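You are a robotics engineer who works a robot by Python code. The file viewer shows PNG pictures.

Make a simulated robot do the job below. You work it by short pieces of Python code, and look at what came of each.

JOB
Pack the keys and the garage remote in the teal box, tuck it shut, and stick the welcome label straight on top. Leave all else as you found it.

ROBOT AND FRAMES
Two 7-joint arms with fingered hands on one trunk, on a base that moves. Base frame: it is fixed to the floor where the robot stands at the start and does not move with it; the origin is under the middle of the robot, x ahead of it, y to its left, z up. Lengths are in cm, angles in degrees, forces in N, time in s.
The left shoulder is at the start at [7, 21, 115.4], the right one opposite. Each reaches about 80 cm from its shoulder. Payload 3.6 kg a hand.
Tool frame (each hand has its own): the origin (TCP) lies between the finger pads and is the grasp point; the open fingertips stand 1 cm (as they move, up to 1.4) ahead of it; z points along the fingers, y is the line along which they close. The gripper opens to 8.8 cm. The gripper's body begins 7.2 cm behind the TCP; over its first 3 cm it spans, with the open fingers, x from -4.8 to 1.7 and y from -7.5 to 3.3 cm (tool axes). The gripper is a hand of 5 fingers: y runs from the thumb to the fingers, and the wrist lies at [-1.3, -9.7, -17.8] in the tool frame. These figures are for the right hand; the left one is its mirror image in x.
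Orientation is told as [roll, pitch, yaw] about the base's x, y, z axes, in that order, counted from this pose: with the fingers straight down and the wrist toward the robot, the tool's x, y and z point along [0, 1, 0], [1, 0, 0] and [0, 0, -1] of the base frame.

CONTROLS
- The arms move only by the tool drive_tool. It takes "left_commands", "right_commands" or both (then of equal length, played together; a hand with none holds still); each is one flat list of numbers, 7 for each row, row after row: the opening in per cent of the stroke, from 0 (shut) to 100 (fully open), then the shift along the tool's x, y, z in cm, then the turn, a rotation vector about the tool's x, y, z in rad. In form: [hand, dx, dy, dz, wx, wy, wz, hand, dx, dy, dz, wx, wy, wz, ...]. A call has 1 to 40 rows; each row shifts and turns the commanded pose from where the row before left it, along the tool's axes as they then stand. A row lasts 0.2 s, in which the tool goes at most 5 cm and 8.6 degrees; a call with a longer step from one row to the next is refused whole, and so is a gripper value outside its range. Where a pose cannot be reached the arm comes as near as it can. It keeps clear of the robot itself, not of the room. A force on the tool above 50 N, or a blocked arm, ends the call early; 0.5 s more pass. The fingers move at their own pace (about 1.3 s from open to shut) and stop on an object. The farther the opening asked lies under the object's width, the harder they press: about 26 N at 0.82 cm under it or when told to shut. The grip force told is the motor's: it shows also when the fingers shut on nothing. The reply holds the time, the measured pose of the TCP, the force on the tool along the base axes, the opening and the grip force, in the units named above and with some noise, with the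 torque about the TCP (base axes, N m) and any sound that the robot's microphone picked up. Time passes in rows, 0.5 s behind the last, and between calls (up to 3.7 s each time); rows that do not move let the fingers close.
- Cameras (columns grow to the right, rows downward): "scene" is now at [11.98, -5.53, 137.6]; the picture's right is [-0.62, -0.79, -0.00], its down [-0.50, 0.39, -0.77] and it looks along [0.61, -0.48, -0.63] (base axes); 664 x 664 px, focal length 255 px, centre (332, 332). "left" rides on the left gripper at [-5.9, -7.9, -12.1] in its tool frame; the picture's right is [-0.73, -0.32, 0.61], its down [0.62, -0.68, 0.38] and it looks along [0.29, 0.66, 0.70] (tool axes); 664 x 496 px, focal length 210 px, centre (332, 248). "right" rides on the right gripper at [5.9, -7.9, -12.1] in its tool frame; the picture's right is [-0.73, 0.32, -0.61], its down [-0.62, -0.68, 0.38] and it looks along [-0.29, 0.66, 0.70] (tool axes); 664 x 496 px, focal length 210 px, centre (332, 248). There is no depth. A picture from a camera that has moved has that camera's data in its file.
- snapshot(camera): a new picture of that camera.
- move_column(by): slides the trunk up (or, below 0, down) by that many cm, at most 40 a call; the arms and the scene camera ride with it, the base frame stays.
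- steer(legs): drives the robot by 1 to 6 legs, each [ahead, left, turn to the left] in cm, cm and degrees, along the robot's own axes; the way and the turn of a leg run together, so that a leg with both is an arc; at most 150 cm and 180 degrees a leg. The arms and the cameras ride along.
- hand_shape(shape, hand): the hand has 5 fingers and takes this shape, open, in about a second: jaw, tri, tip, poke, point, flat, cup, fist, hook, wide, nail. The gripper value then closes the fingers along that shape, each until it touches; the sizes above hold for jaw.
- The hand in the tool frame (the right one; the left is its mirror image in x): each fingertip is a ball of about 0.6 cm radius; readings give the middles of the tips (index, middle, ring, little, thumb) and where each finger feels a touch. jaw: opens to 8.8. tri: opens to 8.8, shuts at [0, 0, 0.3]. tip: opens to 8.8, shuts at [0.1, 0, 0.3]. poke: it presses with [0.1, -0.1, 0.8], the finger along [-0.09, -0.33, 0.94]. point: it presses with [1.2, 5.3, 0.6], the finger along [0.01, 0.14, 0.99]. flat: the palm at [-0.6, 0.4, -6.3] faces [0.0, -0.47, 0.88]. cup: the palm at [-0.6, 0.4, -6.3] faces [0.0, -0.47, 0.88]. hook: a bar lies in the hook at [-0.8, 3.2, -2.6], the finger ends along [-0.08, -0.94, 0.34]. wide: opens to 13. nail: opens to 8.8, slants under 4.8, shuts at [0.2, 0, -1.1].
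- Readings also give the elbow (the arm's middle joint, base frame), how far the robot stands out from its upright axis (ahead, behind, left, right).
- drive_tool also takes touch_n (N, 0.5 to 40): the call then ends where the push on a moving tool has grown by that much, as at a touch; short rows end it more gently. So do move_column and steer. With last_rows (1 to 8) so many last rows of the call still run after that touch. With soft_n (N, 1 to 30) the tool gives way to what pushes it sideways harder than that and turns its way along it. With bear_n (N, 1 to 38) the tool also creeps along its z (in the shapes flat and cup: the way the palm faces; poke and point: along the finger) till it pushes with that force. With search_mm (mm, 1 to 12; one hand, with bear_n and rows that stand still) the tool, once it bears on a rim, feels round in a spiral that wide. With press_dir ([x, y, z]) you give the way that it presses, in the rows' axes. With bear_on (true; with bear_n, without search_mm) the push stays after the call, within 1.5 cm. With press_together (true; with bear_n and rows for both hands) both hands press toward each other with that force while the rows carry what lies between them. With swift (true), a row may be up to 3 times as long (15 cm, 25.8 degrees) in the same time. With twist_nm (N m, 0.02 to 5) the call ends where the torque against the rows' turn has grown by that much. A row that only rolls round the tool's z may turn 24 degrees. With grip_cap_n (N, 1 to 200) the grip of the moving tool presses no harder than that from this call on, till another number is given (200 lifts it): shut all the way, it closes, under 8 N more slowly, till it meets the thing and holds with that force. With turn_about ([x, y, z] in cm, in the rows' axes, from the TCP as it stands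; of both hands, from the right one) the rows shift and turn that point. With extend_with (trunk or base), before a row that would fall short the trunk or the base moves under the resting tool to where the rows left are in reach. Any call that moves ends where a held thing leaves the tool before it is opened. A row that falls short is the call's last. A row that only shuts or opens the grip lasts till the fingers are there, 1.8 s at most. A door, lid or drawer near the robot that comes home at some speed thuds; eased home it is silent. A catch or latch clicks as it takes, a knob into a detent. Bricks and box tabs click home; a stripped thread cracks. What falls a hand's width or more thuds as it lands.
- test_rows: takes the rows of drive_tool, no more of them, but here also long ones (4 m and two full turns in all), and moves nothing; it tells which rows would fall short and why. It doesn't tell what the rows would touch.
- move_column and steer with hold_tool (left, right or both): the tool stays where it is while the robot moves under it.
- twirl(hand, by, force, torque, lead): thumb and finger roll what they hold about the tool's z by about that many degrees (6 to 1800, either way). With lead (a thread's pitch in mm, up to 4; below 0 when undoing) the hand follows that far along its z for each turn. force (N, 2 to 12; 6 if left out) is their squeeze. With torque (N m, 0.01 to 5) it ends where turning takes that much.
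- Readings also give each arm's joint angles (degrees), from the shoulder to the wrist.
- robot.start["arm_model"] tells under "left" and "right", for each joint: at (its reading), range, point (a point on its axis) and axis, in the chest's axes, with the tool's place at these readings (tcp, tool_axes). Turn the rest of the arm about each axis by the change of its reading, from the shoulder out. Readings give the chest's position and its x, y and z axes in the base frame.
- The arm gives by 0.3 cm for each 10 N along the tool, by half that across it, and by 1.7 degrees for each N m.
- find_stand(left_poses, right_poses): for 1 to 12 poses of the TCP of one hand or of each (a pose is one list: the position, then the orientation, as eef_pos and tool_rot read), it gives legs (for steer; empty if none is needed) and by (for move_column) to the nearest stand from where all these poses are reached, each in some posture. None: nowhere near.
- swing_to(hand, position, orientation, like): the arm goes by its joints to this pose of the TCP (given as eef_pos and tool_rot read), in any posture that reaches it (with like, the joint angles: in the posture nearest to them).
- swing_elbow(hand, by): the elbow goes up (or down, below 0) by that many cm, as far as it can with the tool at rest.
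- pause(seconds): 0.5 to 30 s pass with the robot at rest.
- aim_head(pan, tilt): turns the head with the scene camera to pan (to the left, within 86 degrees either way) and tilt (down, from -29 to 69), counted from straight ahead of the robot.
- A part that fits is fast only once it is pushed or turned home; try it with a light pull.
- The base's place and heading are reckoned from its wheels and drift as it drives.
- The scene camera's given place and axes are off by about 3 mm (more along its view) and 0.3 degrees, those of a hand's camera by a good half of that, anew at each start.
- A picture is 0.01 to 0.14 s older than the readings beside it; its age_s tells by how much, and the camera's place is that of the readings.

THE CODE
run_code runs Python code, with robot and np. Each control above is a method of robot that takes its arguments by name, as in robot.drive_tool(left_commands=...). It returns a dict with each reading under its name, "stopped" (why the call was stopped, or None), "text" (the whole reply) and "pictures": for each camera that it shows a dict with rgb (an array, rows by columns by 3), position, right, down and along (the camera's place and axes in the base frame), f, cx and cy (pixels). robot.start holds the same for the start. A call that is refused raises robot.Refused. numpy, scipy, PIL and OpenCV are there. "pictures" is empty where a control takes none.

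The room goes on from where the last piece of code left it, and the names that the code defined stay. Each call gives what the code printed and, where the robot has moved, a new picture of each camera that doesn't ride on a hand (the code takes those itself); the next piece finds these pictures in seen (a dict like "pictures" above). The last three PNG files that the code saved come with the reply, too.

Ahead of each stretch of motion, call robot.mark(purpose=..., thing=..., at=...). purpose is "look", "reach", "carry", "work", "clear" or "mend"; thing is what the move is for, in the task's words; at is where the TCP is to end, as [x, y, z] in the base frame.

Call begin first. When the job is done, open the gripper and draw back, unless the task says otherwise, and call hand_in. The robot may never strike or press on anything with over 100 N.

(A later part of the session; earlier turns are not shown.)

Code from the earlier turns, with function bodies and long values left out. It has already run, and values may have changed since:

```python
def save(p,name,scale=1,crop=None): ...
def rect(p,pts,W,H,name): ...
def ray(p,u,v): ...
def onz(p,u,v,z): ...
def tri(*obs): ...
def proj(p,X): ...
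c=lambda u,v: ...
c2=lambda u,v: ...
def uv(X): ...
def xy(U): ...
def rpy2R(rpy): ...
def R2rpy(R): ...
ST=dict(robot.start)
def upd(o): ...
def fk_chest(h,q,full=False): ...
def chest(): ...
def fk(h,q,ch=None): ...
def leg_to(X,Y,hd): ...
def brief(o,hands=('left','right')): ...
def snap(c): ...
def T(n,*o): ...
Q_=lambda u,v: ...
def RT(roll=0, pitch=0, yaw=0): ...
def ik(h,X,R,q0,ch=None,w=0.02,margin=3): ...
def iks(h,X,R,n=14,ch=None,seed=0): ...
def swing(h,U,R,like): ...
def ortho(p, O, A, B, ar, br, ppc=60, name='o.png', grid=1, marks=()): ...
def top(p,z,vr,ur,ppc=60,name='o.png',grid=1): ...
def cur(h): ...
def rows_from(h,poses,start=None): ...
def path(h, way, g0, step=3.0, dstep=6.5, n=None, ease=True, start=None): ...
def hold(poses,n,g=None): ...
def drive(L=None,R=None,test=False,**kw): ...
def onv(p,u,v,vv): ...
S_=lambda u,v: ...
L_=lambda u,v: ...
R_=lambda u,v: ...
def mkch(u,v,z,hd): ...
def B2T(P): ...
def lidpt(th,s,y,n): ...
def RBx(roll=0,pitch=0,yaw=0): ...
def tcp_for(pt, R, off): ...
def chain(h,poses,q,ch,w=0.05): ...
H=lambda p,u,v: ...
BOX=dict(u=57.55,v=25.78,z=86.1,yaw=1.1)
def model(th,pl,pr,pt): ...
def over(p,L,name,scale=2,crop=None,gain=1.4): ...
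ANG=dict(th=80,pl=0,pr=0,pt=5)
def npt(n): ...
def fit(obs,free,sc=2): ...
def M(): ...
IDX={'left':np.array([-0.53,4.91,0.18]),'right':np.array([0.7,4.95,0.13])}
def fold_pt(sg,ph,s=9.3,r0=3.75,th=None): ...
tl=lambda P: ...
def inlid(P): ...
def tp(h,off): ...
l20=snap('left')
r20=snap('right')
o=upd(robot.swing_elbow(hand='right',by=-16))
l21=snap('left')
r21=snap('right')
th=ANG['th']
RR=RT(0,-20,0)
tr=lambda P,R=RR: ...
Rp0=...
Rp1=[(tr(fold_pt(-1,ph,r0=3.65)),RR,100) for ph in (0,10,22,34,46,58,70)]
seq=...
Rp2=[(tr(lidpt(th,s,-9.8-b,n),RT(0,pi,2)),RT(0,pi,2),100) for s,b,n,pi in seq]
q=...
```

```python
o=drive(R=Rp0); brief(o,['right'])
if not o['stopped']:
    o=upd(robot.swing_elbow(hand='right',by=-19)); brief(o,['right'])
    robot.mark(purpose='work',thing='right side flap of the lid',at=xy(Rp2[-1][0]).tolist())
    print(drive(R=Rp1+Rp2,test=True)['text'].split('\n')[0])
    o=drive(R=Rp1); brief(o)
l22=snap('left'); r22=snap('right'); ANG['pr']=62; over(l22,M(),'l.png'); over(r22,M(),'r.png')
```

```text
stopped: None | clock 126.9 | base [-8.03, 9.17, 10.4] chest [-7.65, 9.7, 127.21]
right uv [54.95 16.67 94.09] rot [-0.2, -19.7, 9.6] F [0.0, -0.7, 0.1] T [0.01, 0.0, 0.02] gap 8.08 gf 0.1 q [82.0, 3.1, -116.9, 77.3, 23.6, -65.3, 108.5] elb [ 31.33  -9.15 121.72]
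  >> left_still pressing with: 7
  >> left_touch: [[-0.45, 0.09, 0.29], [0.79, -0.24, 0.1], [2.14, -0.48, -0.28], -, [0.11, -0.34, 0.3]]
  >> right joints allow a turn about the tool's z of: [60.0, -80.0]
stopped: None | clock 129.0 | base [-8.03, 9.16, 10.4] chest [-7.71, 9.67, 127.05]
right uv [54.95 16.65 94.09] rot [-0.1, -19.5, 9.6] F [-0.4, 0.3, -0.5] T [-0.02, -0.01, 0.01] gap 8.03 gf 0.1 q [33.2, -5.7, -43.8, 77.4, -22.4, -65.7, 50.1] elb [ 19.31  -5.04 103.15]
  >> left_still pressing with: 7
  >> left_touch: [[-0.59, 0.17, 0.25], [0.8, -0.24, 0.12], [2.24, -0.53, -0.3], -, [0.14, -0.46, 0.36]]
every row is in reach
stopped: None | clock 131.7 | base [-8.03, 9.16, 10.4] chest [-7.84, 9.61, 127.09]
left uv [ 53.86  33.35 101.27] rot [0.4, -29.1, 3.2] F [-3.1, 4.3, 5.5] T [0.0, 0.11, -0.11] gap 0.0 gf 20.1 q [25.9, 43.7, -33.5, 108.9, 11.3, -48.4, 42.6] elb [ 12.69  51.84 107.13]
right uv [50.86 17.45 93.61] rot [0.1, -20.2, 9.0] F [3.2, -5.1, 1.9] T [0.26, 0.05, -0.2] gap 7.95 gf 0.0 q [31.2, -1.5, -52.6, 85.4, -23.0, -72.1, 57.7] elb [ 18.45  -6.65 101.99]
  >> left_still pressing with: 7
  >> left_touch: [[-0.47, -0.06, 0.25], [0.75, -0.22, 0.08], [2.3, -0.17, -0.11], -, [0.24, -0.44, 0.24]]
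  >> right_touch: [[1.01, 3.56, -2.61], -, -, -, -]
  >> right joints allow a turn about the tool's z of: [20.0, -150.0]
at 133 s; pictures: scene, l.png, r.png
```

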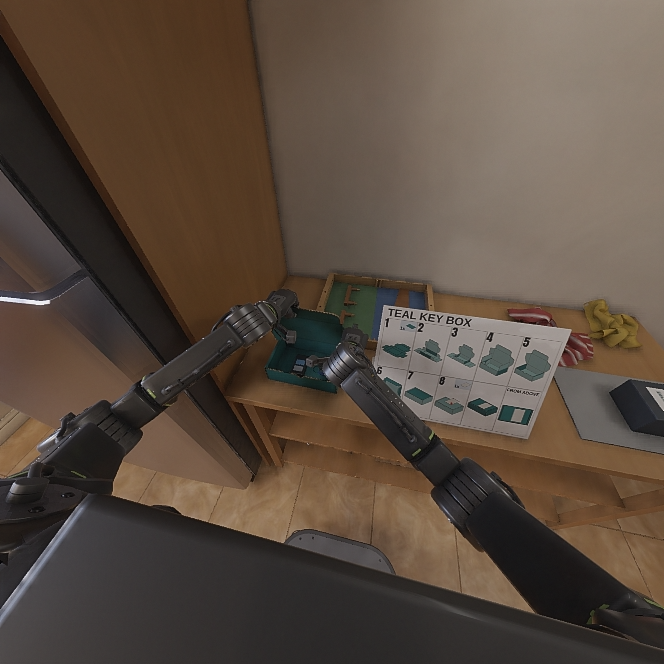

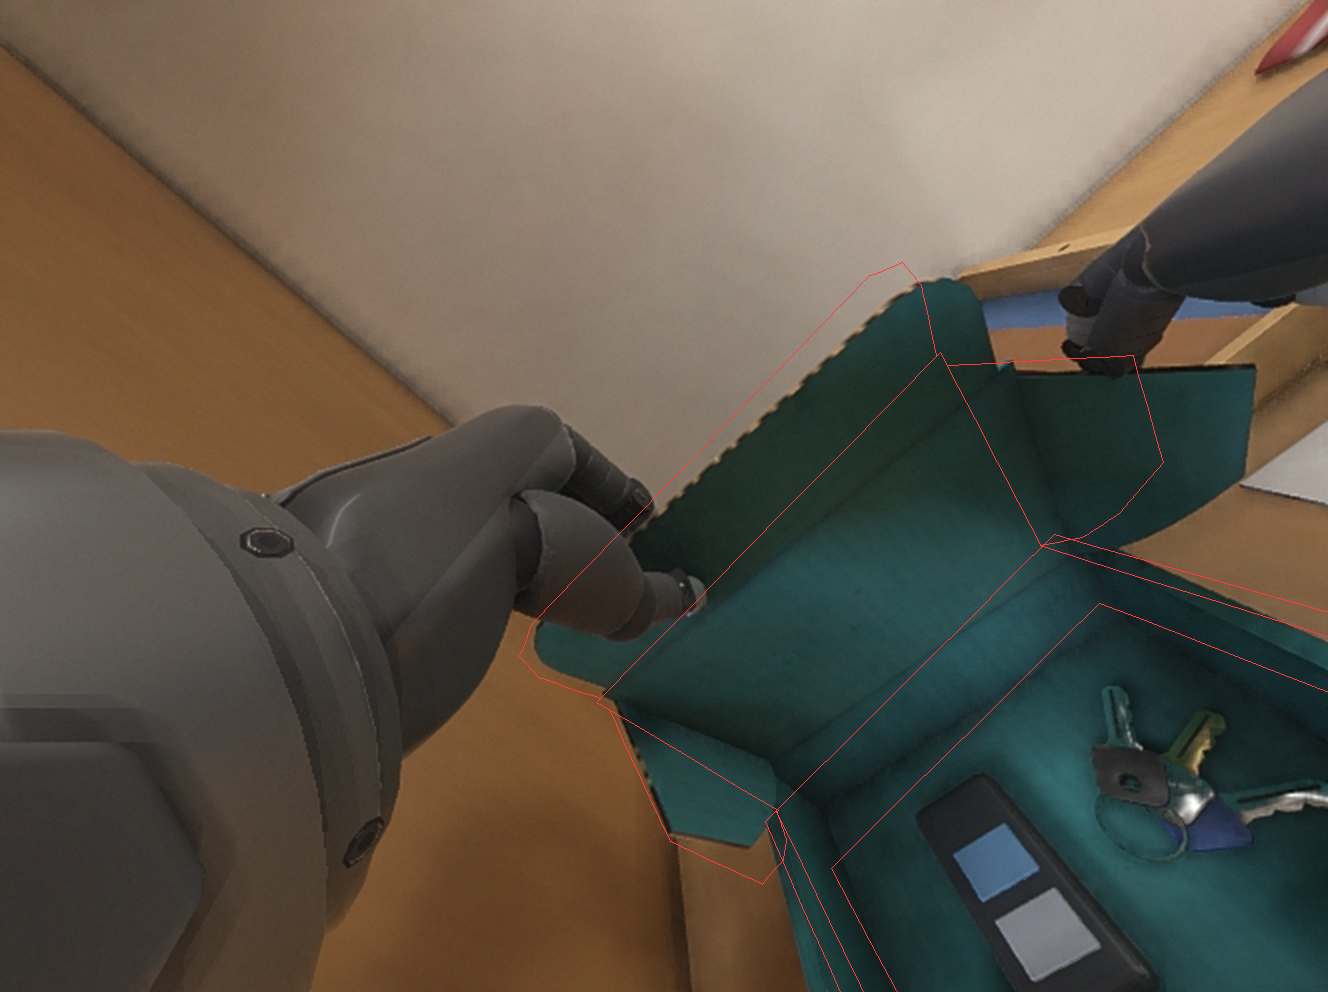

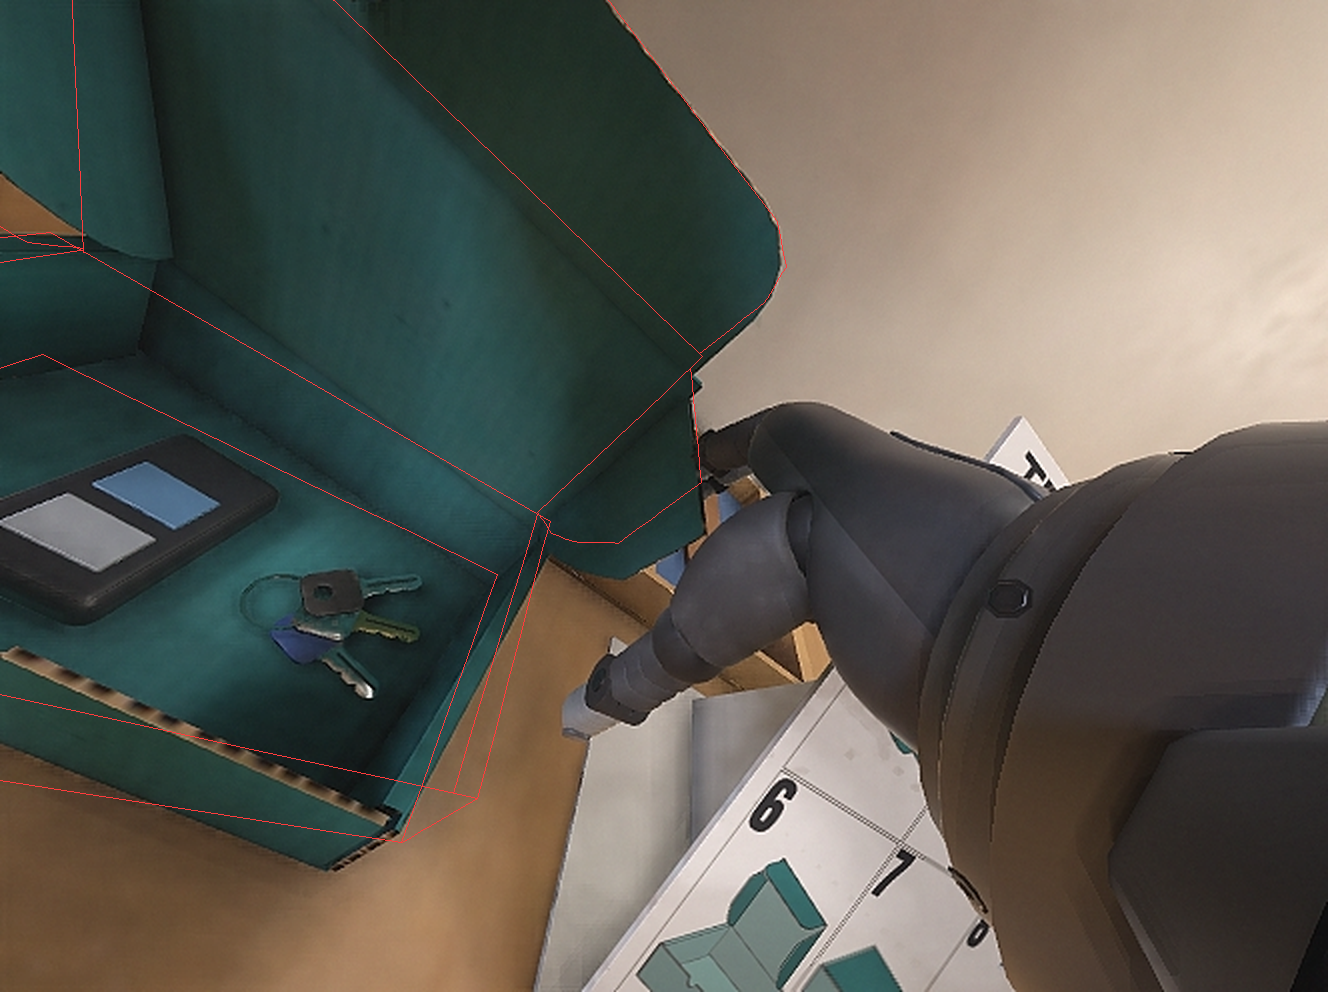

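```python
BOX['yaw']=0
fit([(l22,'tcR',1013,362),(l22,'tcL',603,692),(l22,'wmR',1246,472),(l22,'wtR',1255,366),(l22,'wtL',668,836),(l22,'wmL',752,847),
     (r22,'FRb',333,871),(r22,'FRt',405,826),(r22,'BRt',551,535),(r22,'tcR',702,384),(r22,'wtR',703,535),(r22,'wmR',624,579)],['u','v','yaw','th','pl','pr'])
print('tips',[inlid(tp('right',t)) for t in ST['right_fingertips']],'touch',inlid(tp('right',[1.01,3.56,-2.61])),ST['right_fingertips'])
print('pinch',inlid(cur('left')[0]))
over(l22,M(),'l.png'); over(r22,M(),'r.png')
```

```text
{'u': 57.87, 'v': 30.13, 'z': 86.1, 'yaw': -0.13, 'th': 74.71, 'pl': 91.01, 'pr': 47.13, 'pt': 15} res px [4.6 1.6 2.4 2.8 1.1 1.5 1.  1.5 2.7 2.  2.2 3.4]
tips [array([  9.08, -12.06,   0.69]), array([  9.16, -13.37,  -0.33]), array([ 13.6 , -14.76,   5.79]), array([ 14.13, -15.73,   5.94]), array([  8.57, -12.65,   9.72])] touch [ 11.99 -11.71   1.43] [[0.66, 4.05, 0.35], [-0.64, 5.08, 0.36], [-2.07, -0.63, -4.59], [-3.04, -0.73, -5.13], [0.02, -4.99, 0.09]]
pinch [15.69  3.21 -0.13]
at 133 s; pictures: l.png, r.png
```

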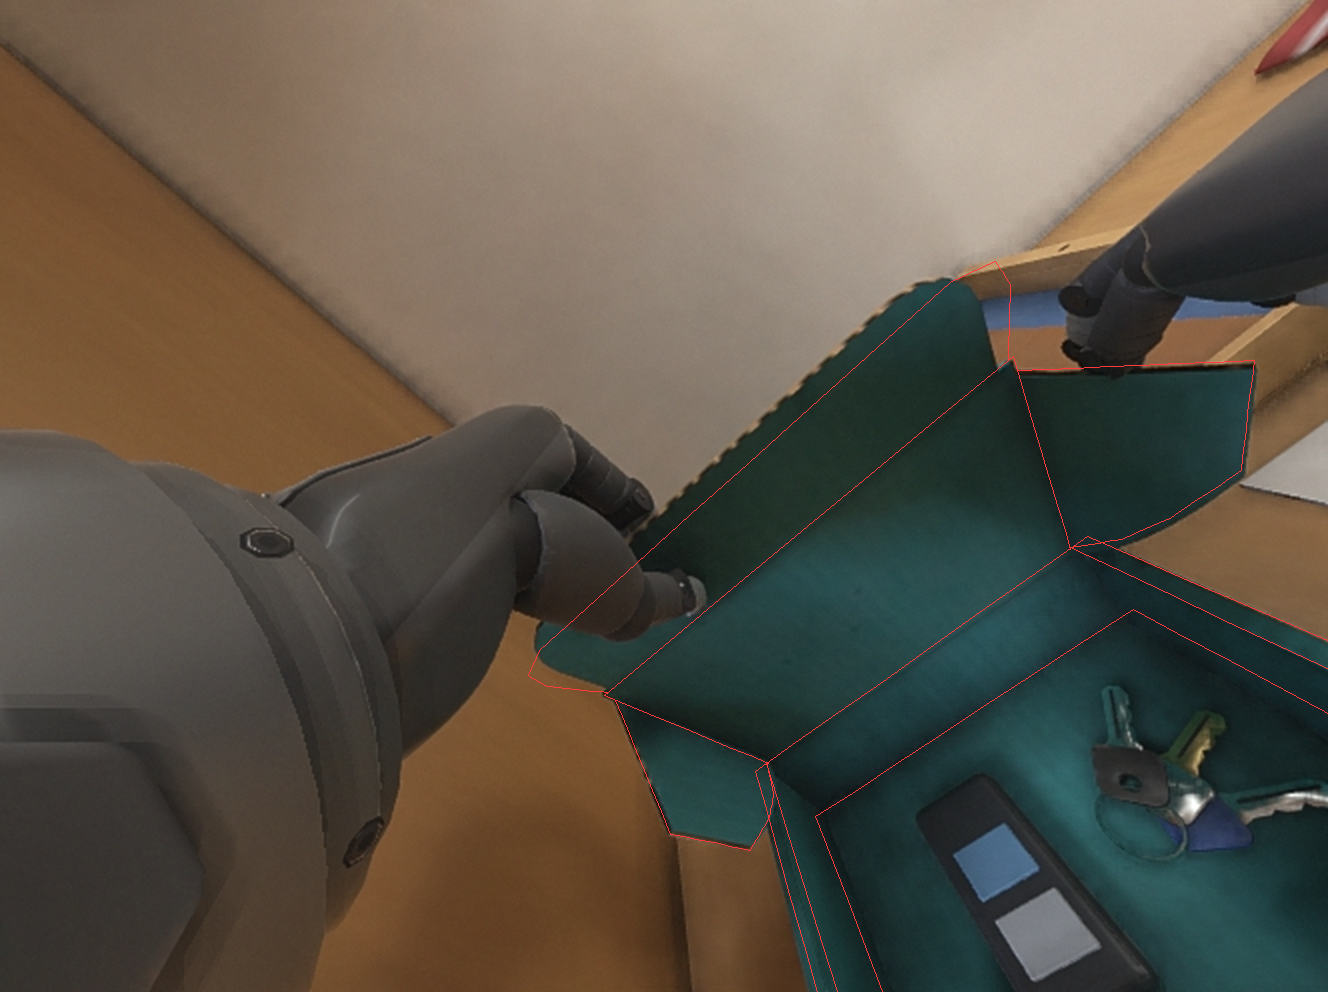

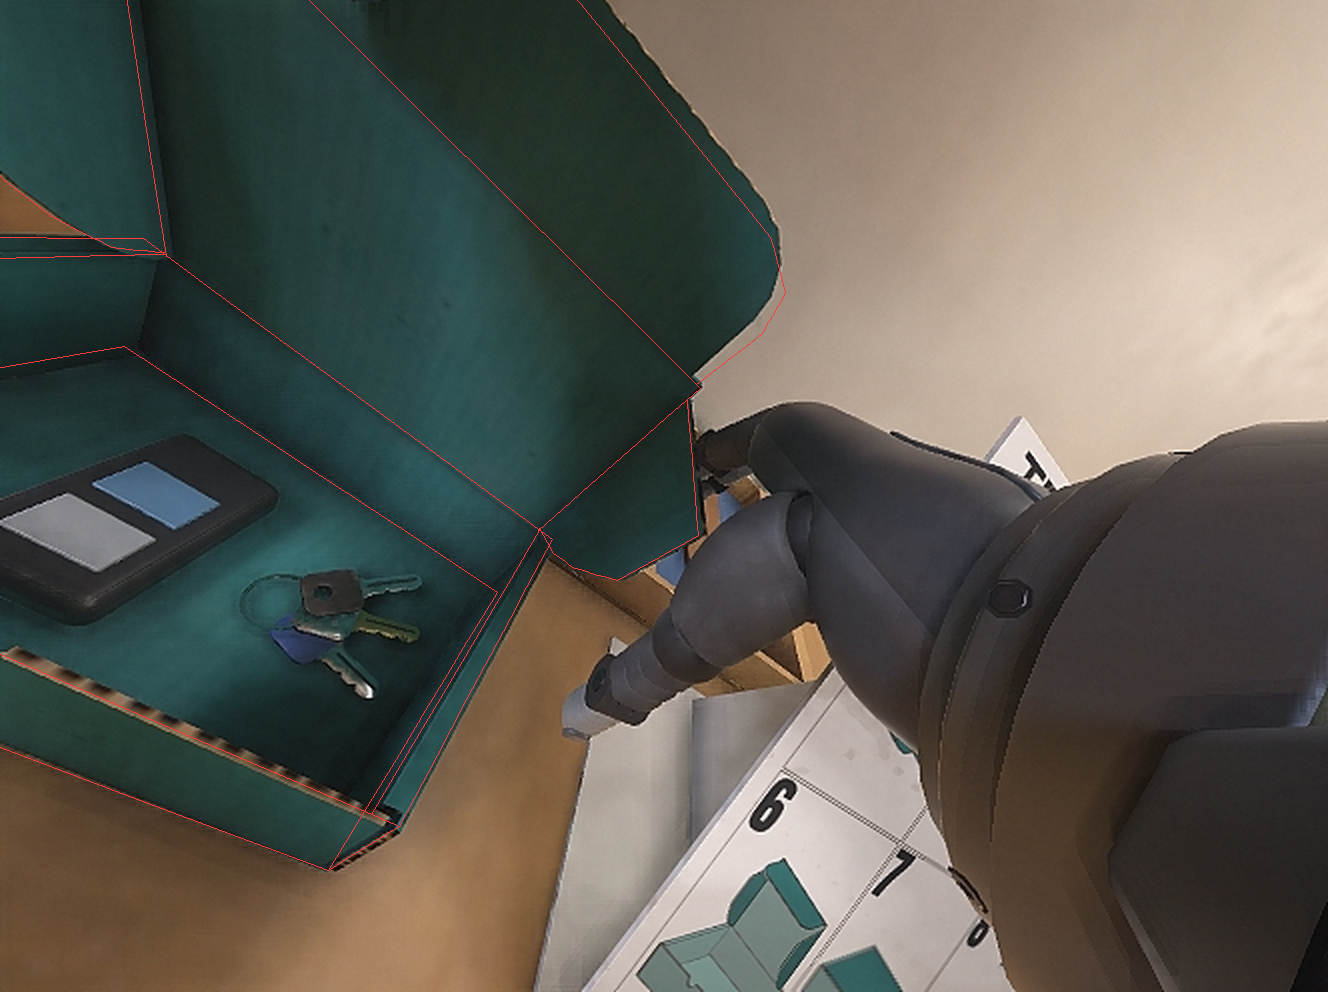

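```python
th=ANG['th']
seq=[(9.4,2.9,-0.1,-20),(9.4,3.3,0.4,-20),(9.4,3.1,1.2,-20),(9.4,2.5,1.95,-20),(9.4,1.7,2.35,-21),(9.4,0.9,2.6,-22),(9.3,0.15,2.85,-23),(9.3,-0.6,2.9,-25),(9.2,-1.4,2.65,-27)]
Rp=[(tr(lidpt(th,s,-9.8-b,n),RT(0,pi,1)),RT(0,pi,1),100) for s,b,n,pi in seq]
print(drive(R=Rp,test=True)['text'].split('\n')[0])
o=drive(R=Rp); brief(o)
l23=snap('left'); r23=snap('right'); ANG['pr']=125; ANG['pt']=2; over(l23,M(),'l.png'); over(r23,M(),'r.png')
```

```text
every row is in reach
stopped: None | clock 137.7 | base [-8.03, 9.17, 10.4] chest [-7.85, 9.66, 127.06]
left uv [ 53.98  33.33 101.27] rot [0.5, -29.2, 3.2] F [-1.8, 3.3, 6.4] T [0.04, 0.08, -0.2] gap 0.0 gf 19.5 q [26.1, 43.6, -33.6, 108.7, 11.5, -48.3, 42.4] elb [ 12.82  52.08 107.18]
right uv [48.38 21.08 92.09] rot [-0.2, -27.2, 10.6] F [-0.4, -1.9, -0.3] T [0.07, -0.03, -0.12] gap 7.98 gf 0.2 q [31.4, -1.9, -63.5, 83.0, -31.6, -71.2, 69.9] elb [ 18.11  -6.3  101.67]
  >> left_still pressing with: 7
  >> left_touch: [[-0.44, -0.05, 0.22], [0.92, -0.23, 0.14], [2.44, -0.3, -0.1], -, [-0.05, -0.5, 0.36]]
  >> right_touch: [[0.97, 4.51, 0.36], -, -, -, -]
  >> right joints allow a turn about the tool's z of: [20.0, -180.0]
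at 139 s; pictures: scene, l.png, r.png
```

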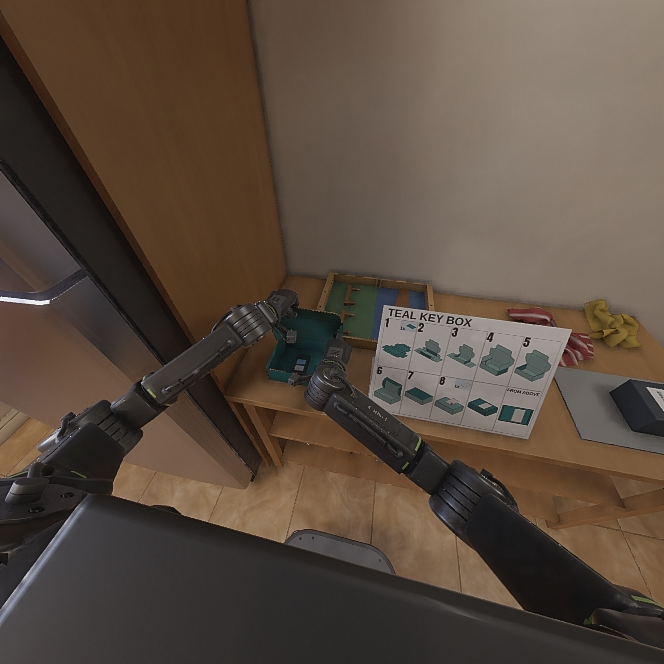

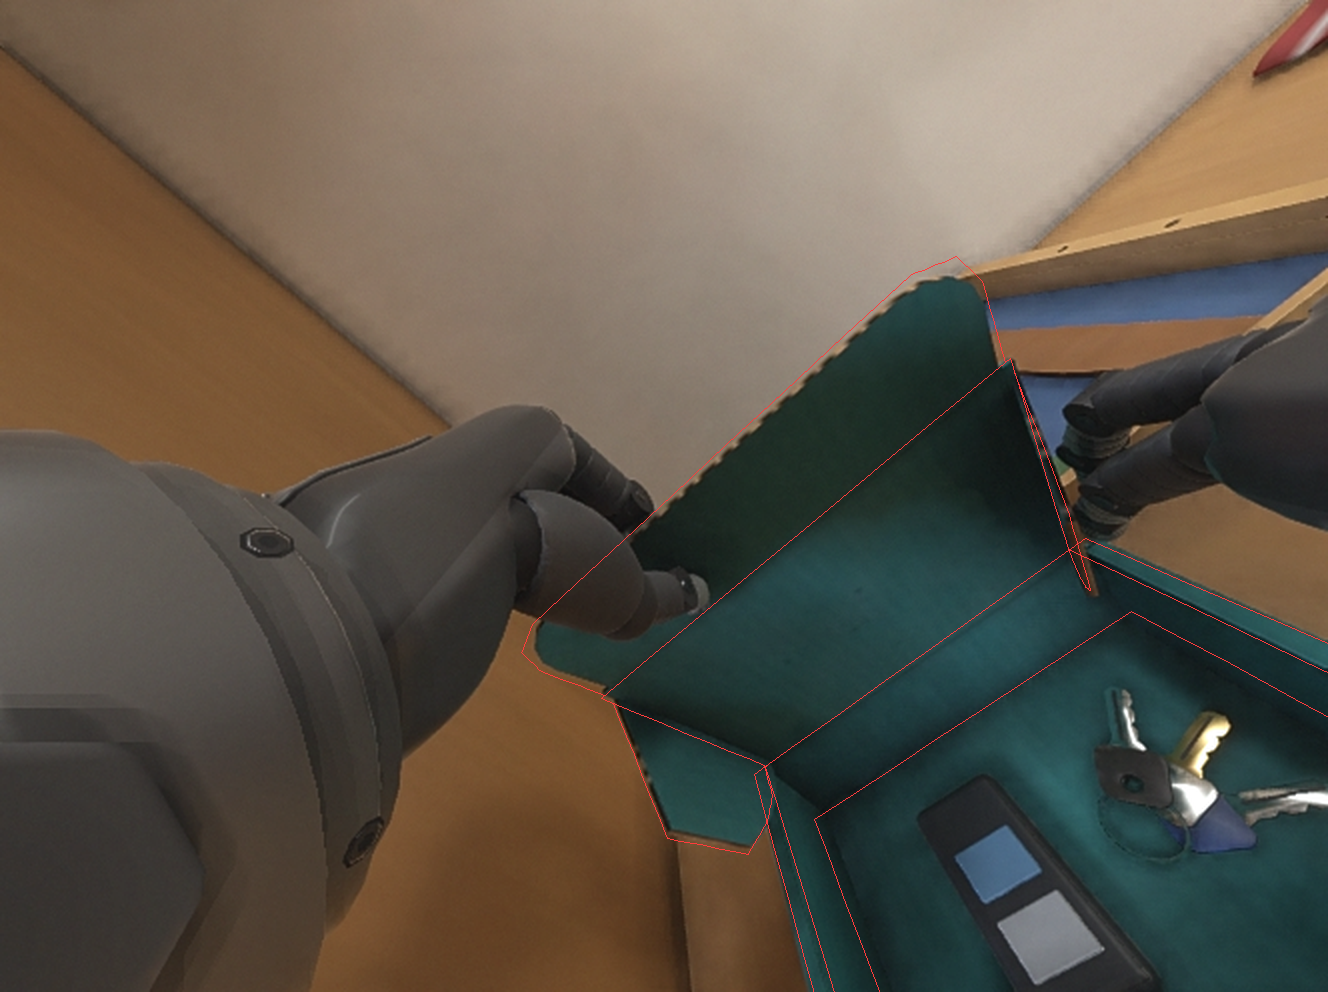

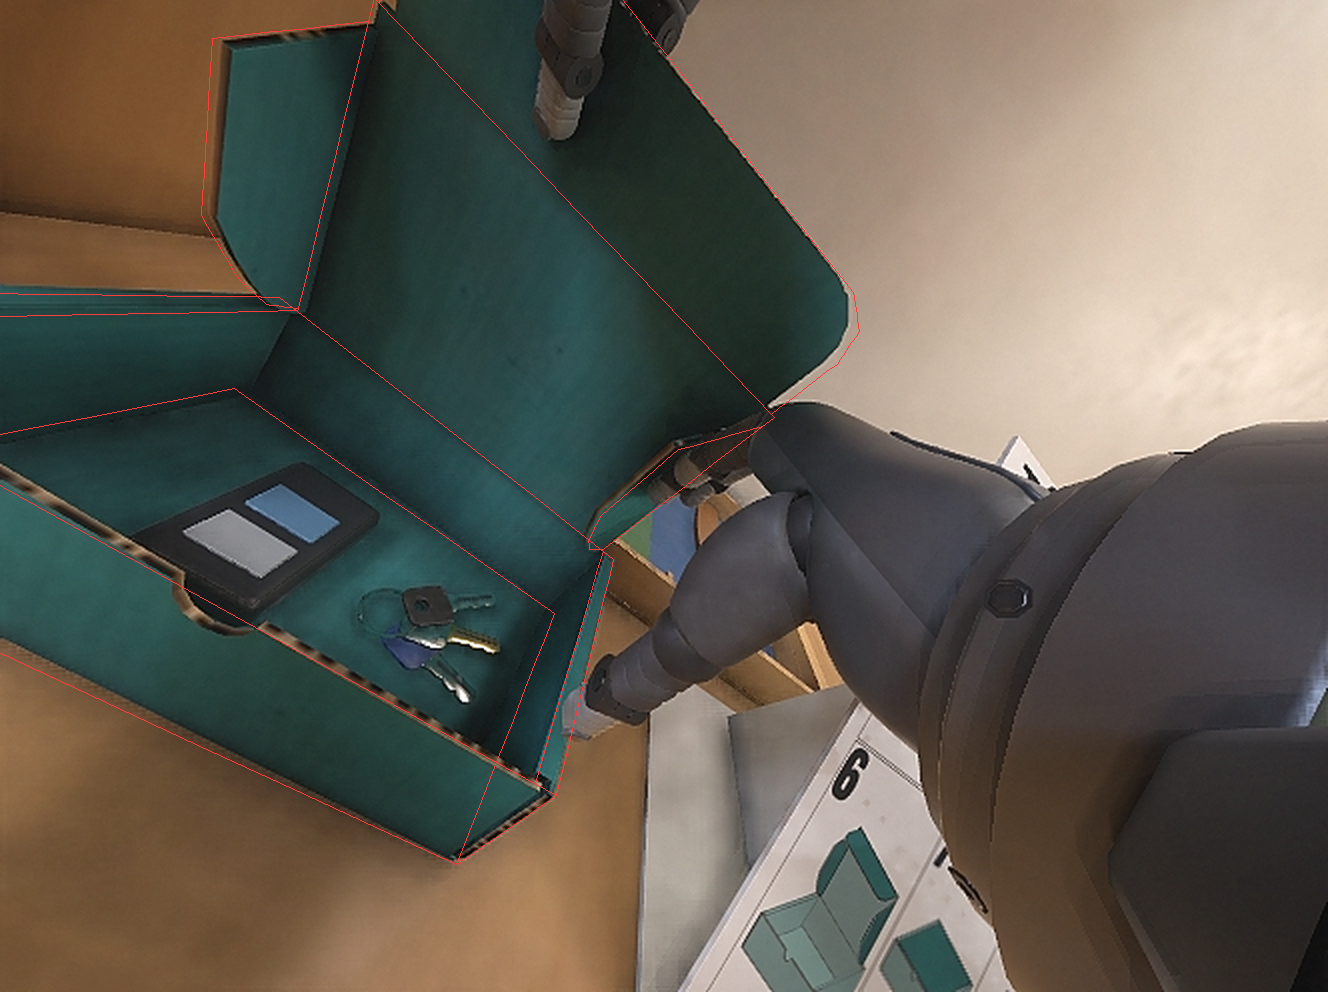

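```python
seq=[(9.0,-2.2,2.1,-30),(9.0,-2.8,1.5,-33),(9.0,-3.1,1.0,-34),(9.0,-3.2,0.65,-35)]
Rp=[(tr(lidpt(th,s,-9.8-b,n),RT(0,pi,2)),RT(0,pi,2),100) for s,b,n,pi in seq]
o=drive(R=hold(Rp,3),touch_n=9); brief(o)
l24=snap('left'); r24=snap('right'); ANG['pr']=172; over(l24,M(),'l.png'); over(r24,M(),'r.png')
```

```text
stopped: None | clock 143.5 | base [-8.03, 9.17, 10.4] chest [-7.74, 9.73, 127.04]
left uv [ 53.94  33.29 101.07] rot [0.3, -29.2, 3.3] F [1.0, 1.0, 5.9] T [0.02, 0.03, -0.04] gap 0.0 gf 19.6 q [25.8, 43.3, -33.5, 108.6, 10.9, -48.1, 42.7] elb [ 12.63  51.86 106.72]
right uv [50.69 22.75 91.79] rot [0.1, -34.9, 11.5] F [-1.0, -0.8, -1.2] T [0.02, 0.01, -0.04] gap 8.18 gf 0.0 q [37.4, -2.8, -71.8, 73.8, -36.1, -67.4, 82.6] elb [ 20.34  -5.93 103.58]
  >> left_mean force: [0.17, 1.54, 5.61]
  >> left_still pressing with: 7
  >> left_touch: [[-0.39, 0.08, 0.23], [0.77, -0.14, 0.04], [2.25, -0.37, -0.27], -, [0.03, -0.31, 0.31]]
  >> right_mean force: [-1.02, -1.18, -0.55]
  >> right_touch: [[1.0, 5.04, 0.74], -, -, -, -]
  >> right joints allow a turn about the tool's z of: [20.0, -100.0]
at 144 s; pictures: scene, l.png, r.png
```

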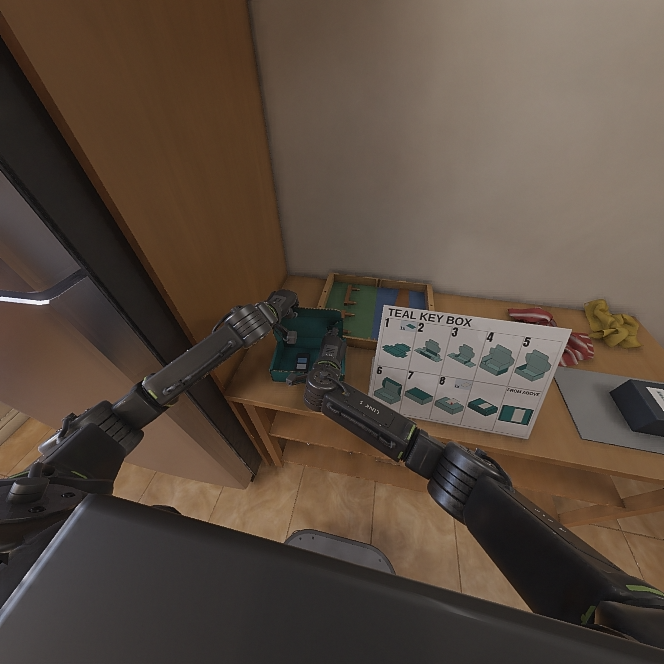

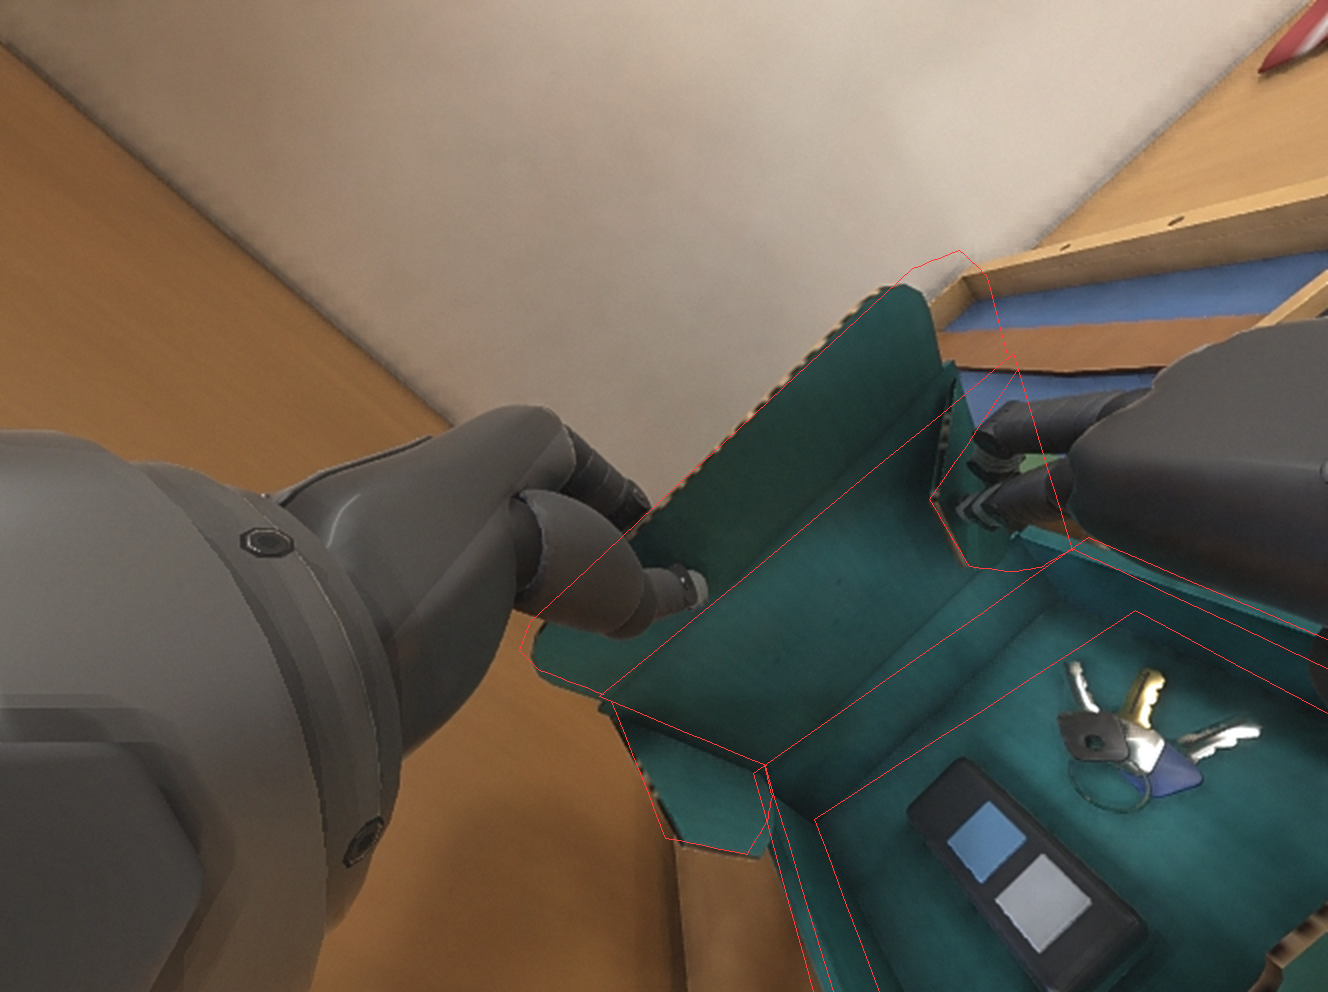

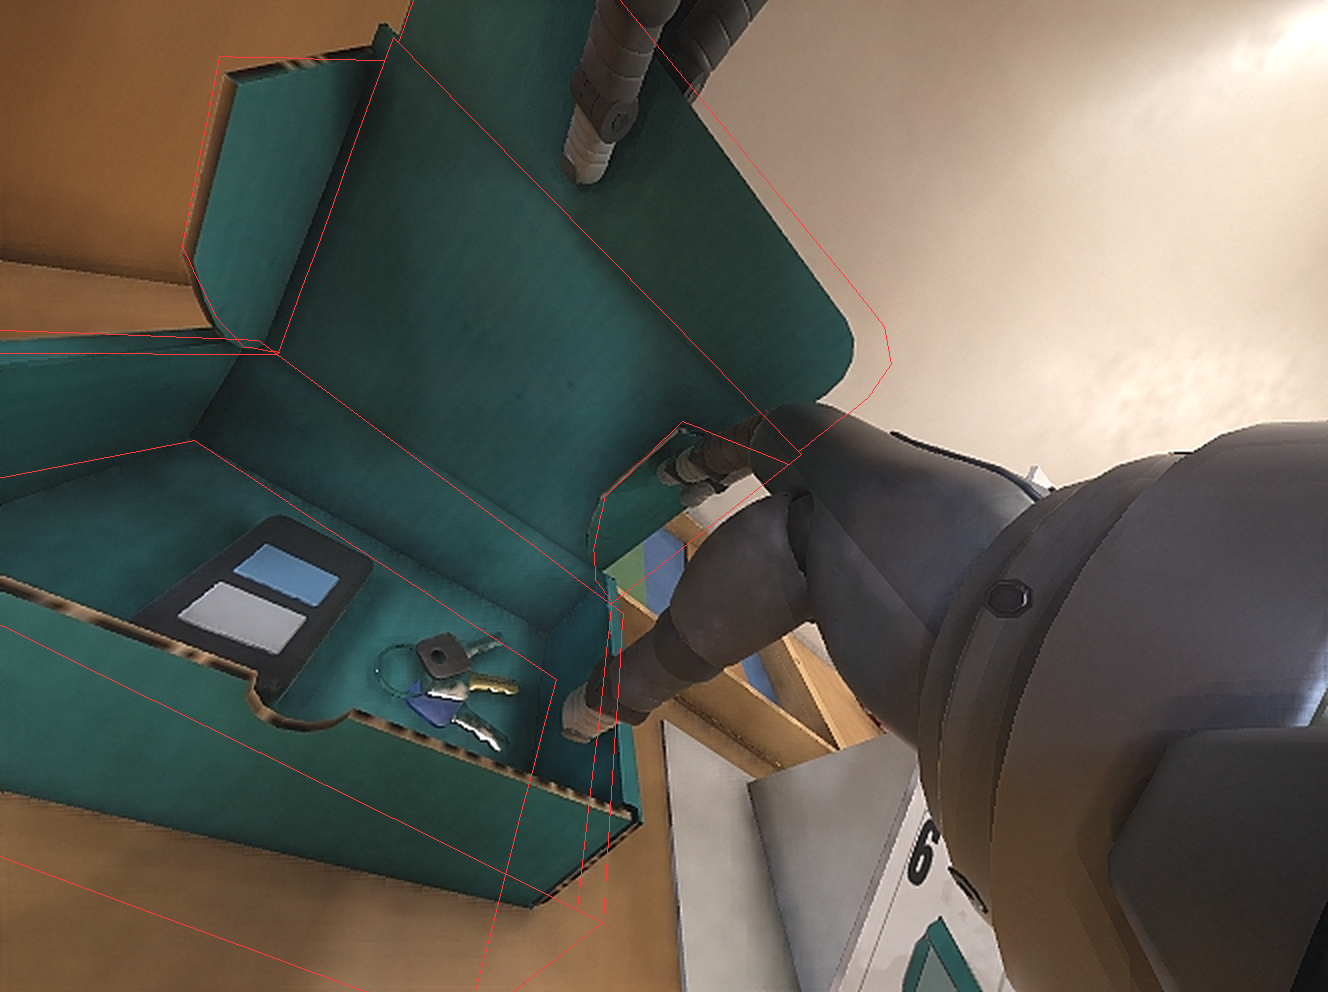

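```python
BOX['yaw']=9;ANG['pr']=150
fit([(l24,'tcR',953,362),(l24,'tcL',598,708),(l24,'wtR',934,497),(l24,'wmR',965,565),(l24,'wtL',682,845),(l24,'wmL',762,858),(l24,'BRt',1022,529),
     (r24,'FRb',535,909),(r24,'FRt',643,818),(r24,'BRt',615,574),(r24,'tcL',384,22),(r24,'wtL',231,78),(r24,'wmL',189,256),(r24,'wtR',679,428),(r24,'wmR',600,497)],['u','v','yaw','th','pl','pr'])
print('tips',[inlid(tp('right',t)) for t in ST['right_fingertips']],'touch',inlid(tp('right',[1.0,5.04,0.74])),ST['right_fingertips'])
print('pinch',inlid(cur('left')[0]),npt('BRb'),npt('BLb'))
over(l24,M(),'l.png'); over(r24,M(),'r.png')
```

```text
{'u': 59.12, 'v': 30.9, 'z': 86.1, 'yaw': 9.07, 'th': 73.61, 'pl': 92.2, 'pr': 155.24, 'pt': 2} res px [2.9 0.6 1.1 1.4 1.6 1.4 2.2 1.7 0.8 2.5 1.7 0.2 1.7 2.  1.4]
tips [array([ 9.23, -6.46,  3.18]), array([ 9.47, -7.89,  2.79]), array([12.38, -8.4 ,  9.89]), array([12.9 , -9.31, 10.27]), array([ 6.49, -6.2 , 12.28])] touch [ 9.04 -6.29  2.51] [[0.74, 4.49, 0.37], [-0.64, 5.08, 0.36], [-2.07, -0.63, -4.59], [-3.04, -0.73, -5.13], [0.02, -4.99, 0.09]]
pinch [15.7   3.18  0.31] [60.82 20.23 80.05] [57.42 41.56 80.05]
at 144 s; pictures: l.png, r.png
```

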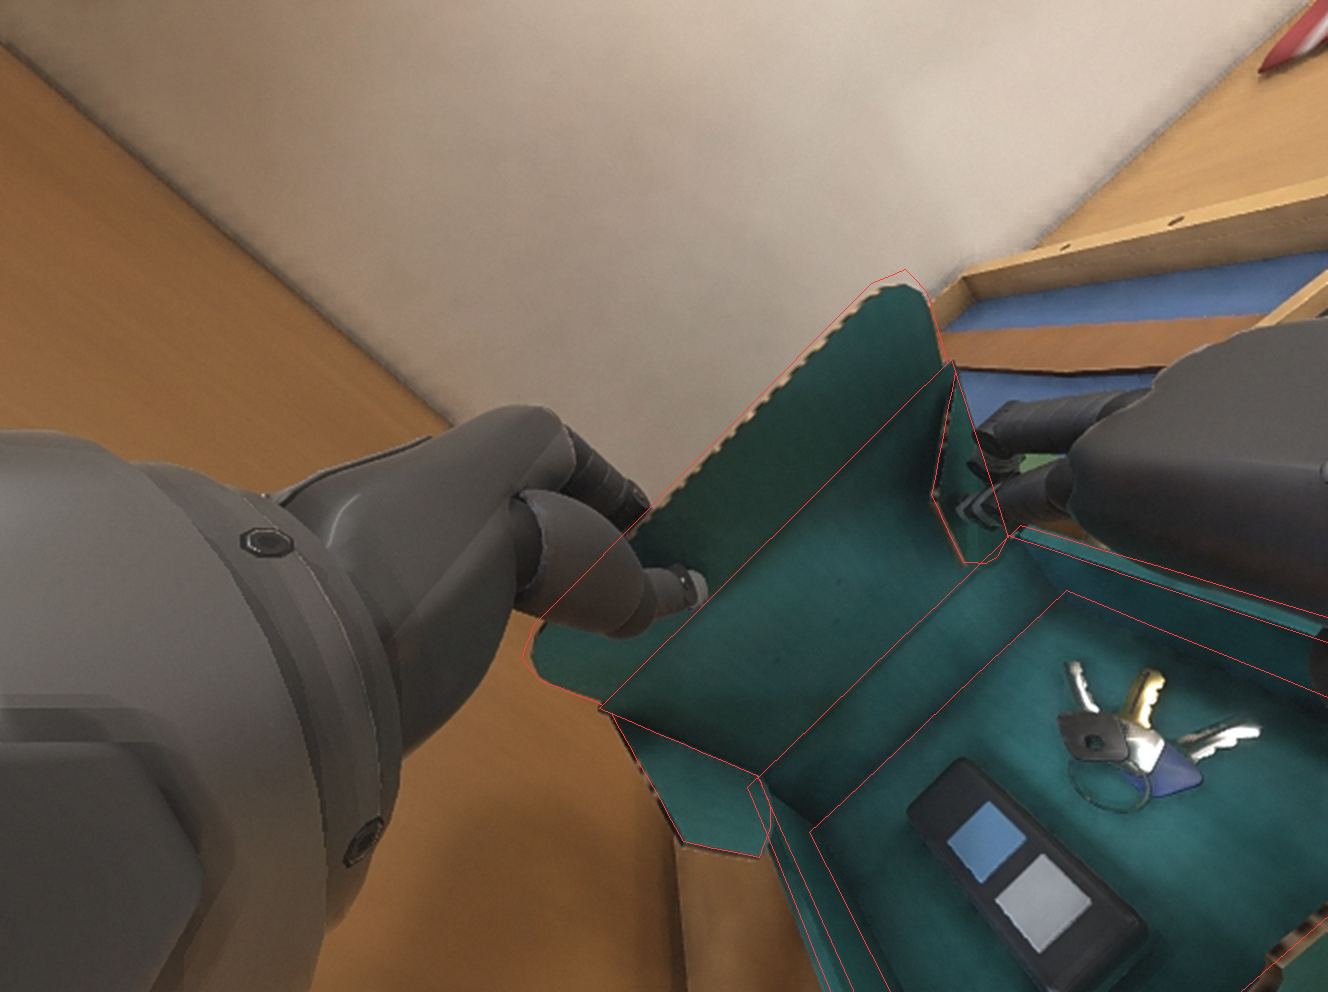

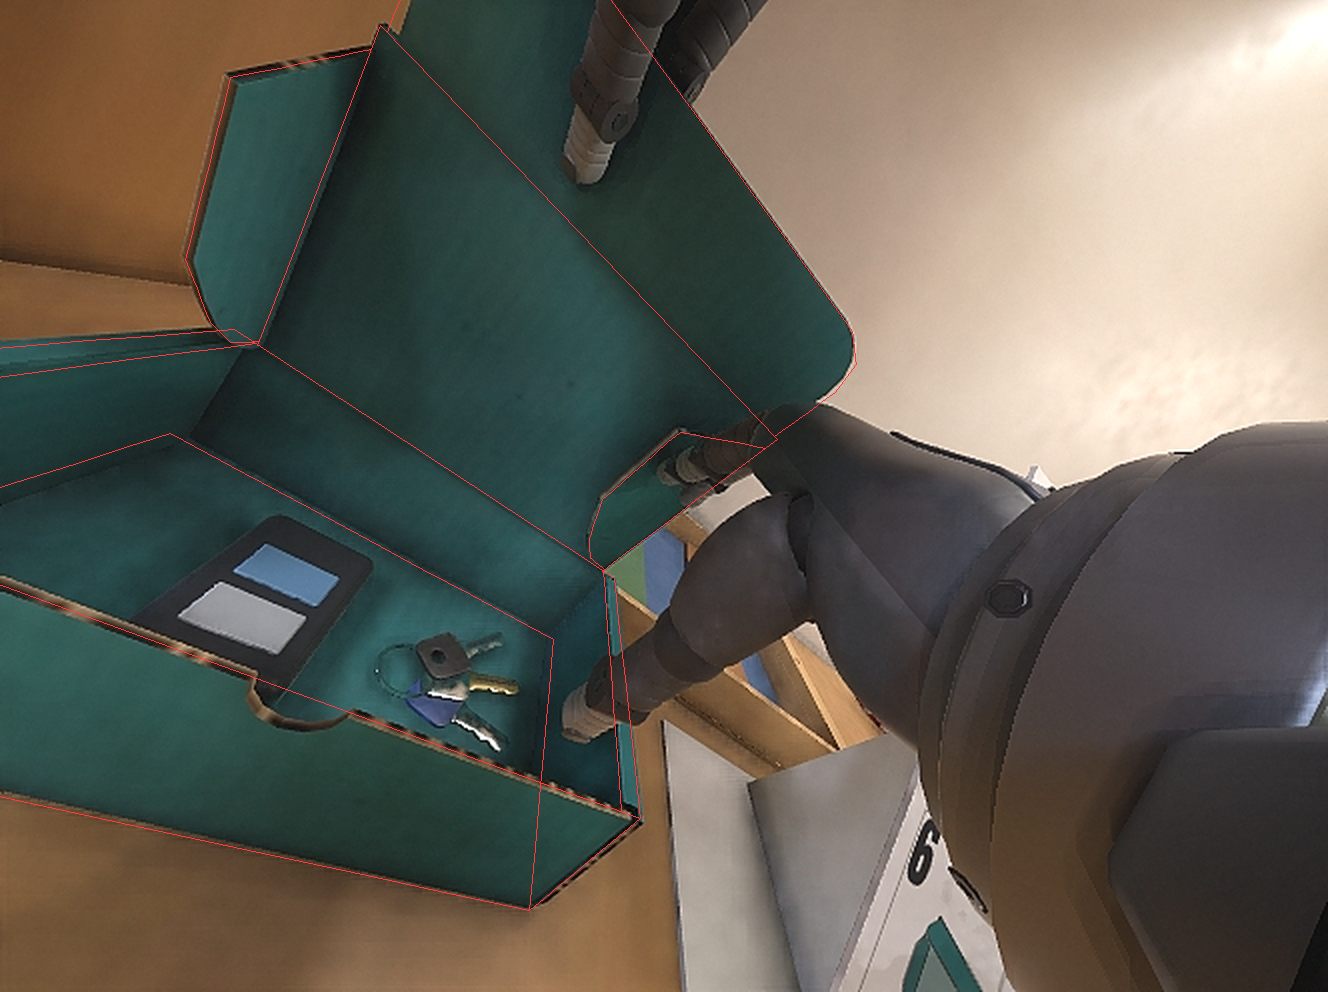

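```python
robot.mark(purpose='work',thing='right side flap of the lid',at=xy(tr(lidpt(84,9.8,-6.3,0.8),RT(0,-33,6))).tolist())
UL,RLc=cur('left'); th0=ANG['th']; offL=UL-lidpt(th0,13.3,0,0)
Lp=[];Rp=[]
for t in (0.1,0.3,0.55,0.8,0.95,1):
    th=th0+10.5*t
    Lp.append((lidpt(th,13.3-0.1*t,0,0)+offL,RLc,0))
    Rr=RT(0,-35+6*t,2+4*t); Rp.append((tr(lidpt(th,9.2+0.5*t,-6.5-0.9*t,2.7+0.1*t),Rr),Rr,100))
print(drive(L=Lp,R=Rp,test=True)['text'].split('\n')[0])
o=drive(L=Lp,R=Rp); brief(o)
o=upd(robot.drive_tool(left_commands=[0,0,0,0,0,0,0]*4,bear_n=13,bear_on=True,press_dir=[0,-0.36,0.933])); brief(o,['left'])
l25=snap('left'); r25=snap('right'); ANG['th']=84;ANG['pr']=140;ANG['pt']=12; over(l25,M(),'l.png'); over(r25,M(),'r.png')
```

```text
every row is in reach
stopped: None | clock 146.7 | base [-8.03, 9.17, 10.4] chest [-7.77, 9.61, 127.09]
left uv [ 56.31  33.73 101.36] rot [0.1, -29.2, 3.5] F [-1.6, 0.8, 8.2] T [-0.08, 0.11, 0.04] gap 0.0 gf 20.0 q [29.9, 41.6, -34.6, 103.2, 13.5, -46.7, 40.2] elb [ 14.15  51.21 107.16]
right uv [52.34 21.95 93.04] rot [-0.1, -29.1, 15.8] F [-0.3, -1.2, 0.2] T [0.03, -0.01, -0.07] gap 8.05 gf 0.1 q [43.2, 0.7, -72.0, 76.7, -21.7, -65.2, 76.0] elb [ 22.76  -7.48 105.51]
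  >> left_touch: [[-0.58, 0.19, 0.25], [0.82, -0.03, -0.03], [2.1, -0.31, -0.38], -, [0.02, -0.26, 0.34]]
  >> right_touch: [[1.06, 4.55, 0.88], -, -, -, -]
  >> left joints allow a turn about the tool's z of: [40.0, -70.0]
  >> right joints allow a turn about the tool's z of: [30.0, -80.0]
stopped: None | clock 148.2 | base [-8.03, 9.17, 10.4] chest [-7.87, 9.72, 127.06]
left uv [ 56.34  33.77 101.32] rot [0.3, -29.3, 3.7] F [-1.8, 2.1, 13.7] T [-0.05, 0.09, 0.06] gap 0.0 gf 20.0 q [29.8, 41.4, -34.5, 102.9, 13.2, -46.4, 40.3] elb [ 14.2   50.92 107.26]
  >> left_mean force: [-1.52, 1.24, 11.68]
  >> left_still pressing with: 13
  >> left_touch: [[-0.53, 0.19, 0.4], [0.67, -0.06, 0.15], [2.17, -0.26, -0.33], -, [0.05, -0.17, 0.27]]
  >> right_mean force: [-0.95, -1.21, -0.71]
  >> right_touch: [[1.17, 5.5, 0.44], -, -, -, -]
  >> left joints allow a turn about the tool's z of: [40.0, -70.0]
at 148 s; pictures: scene, l.png, r.png
```

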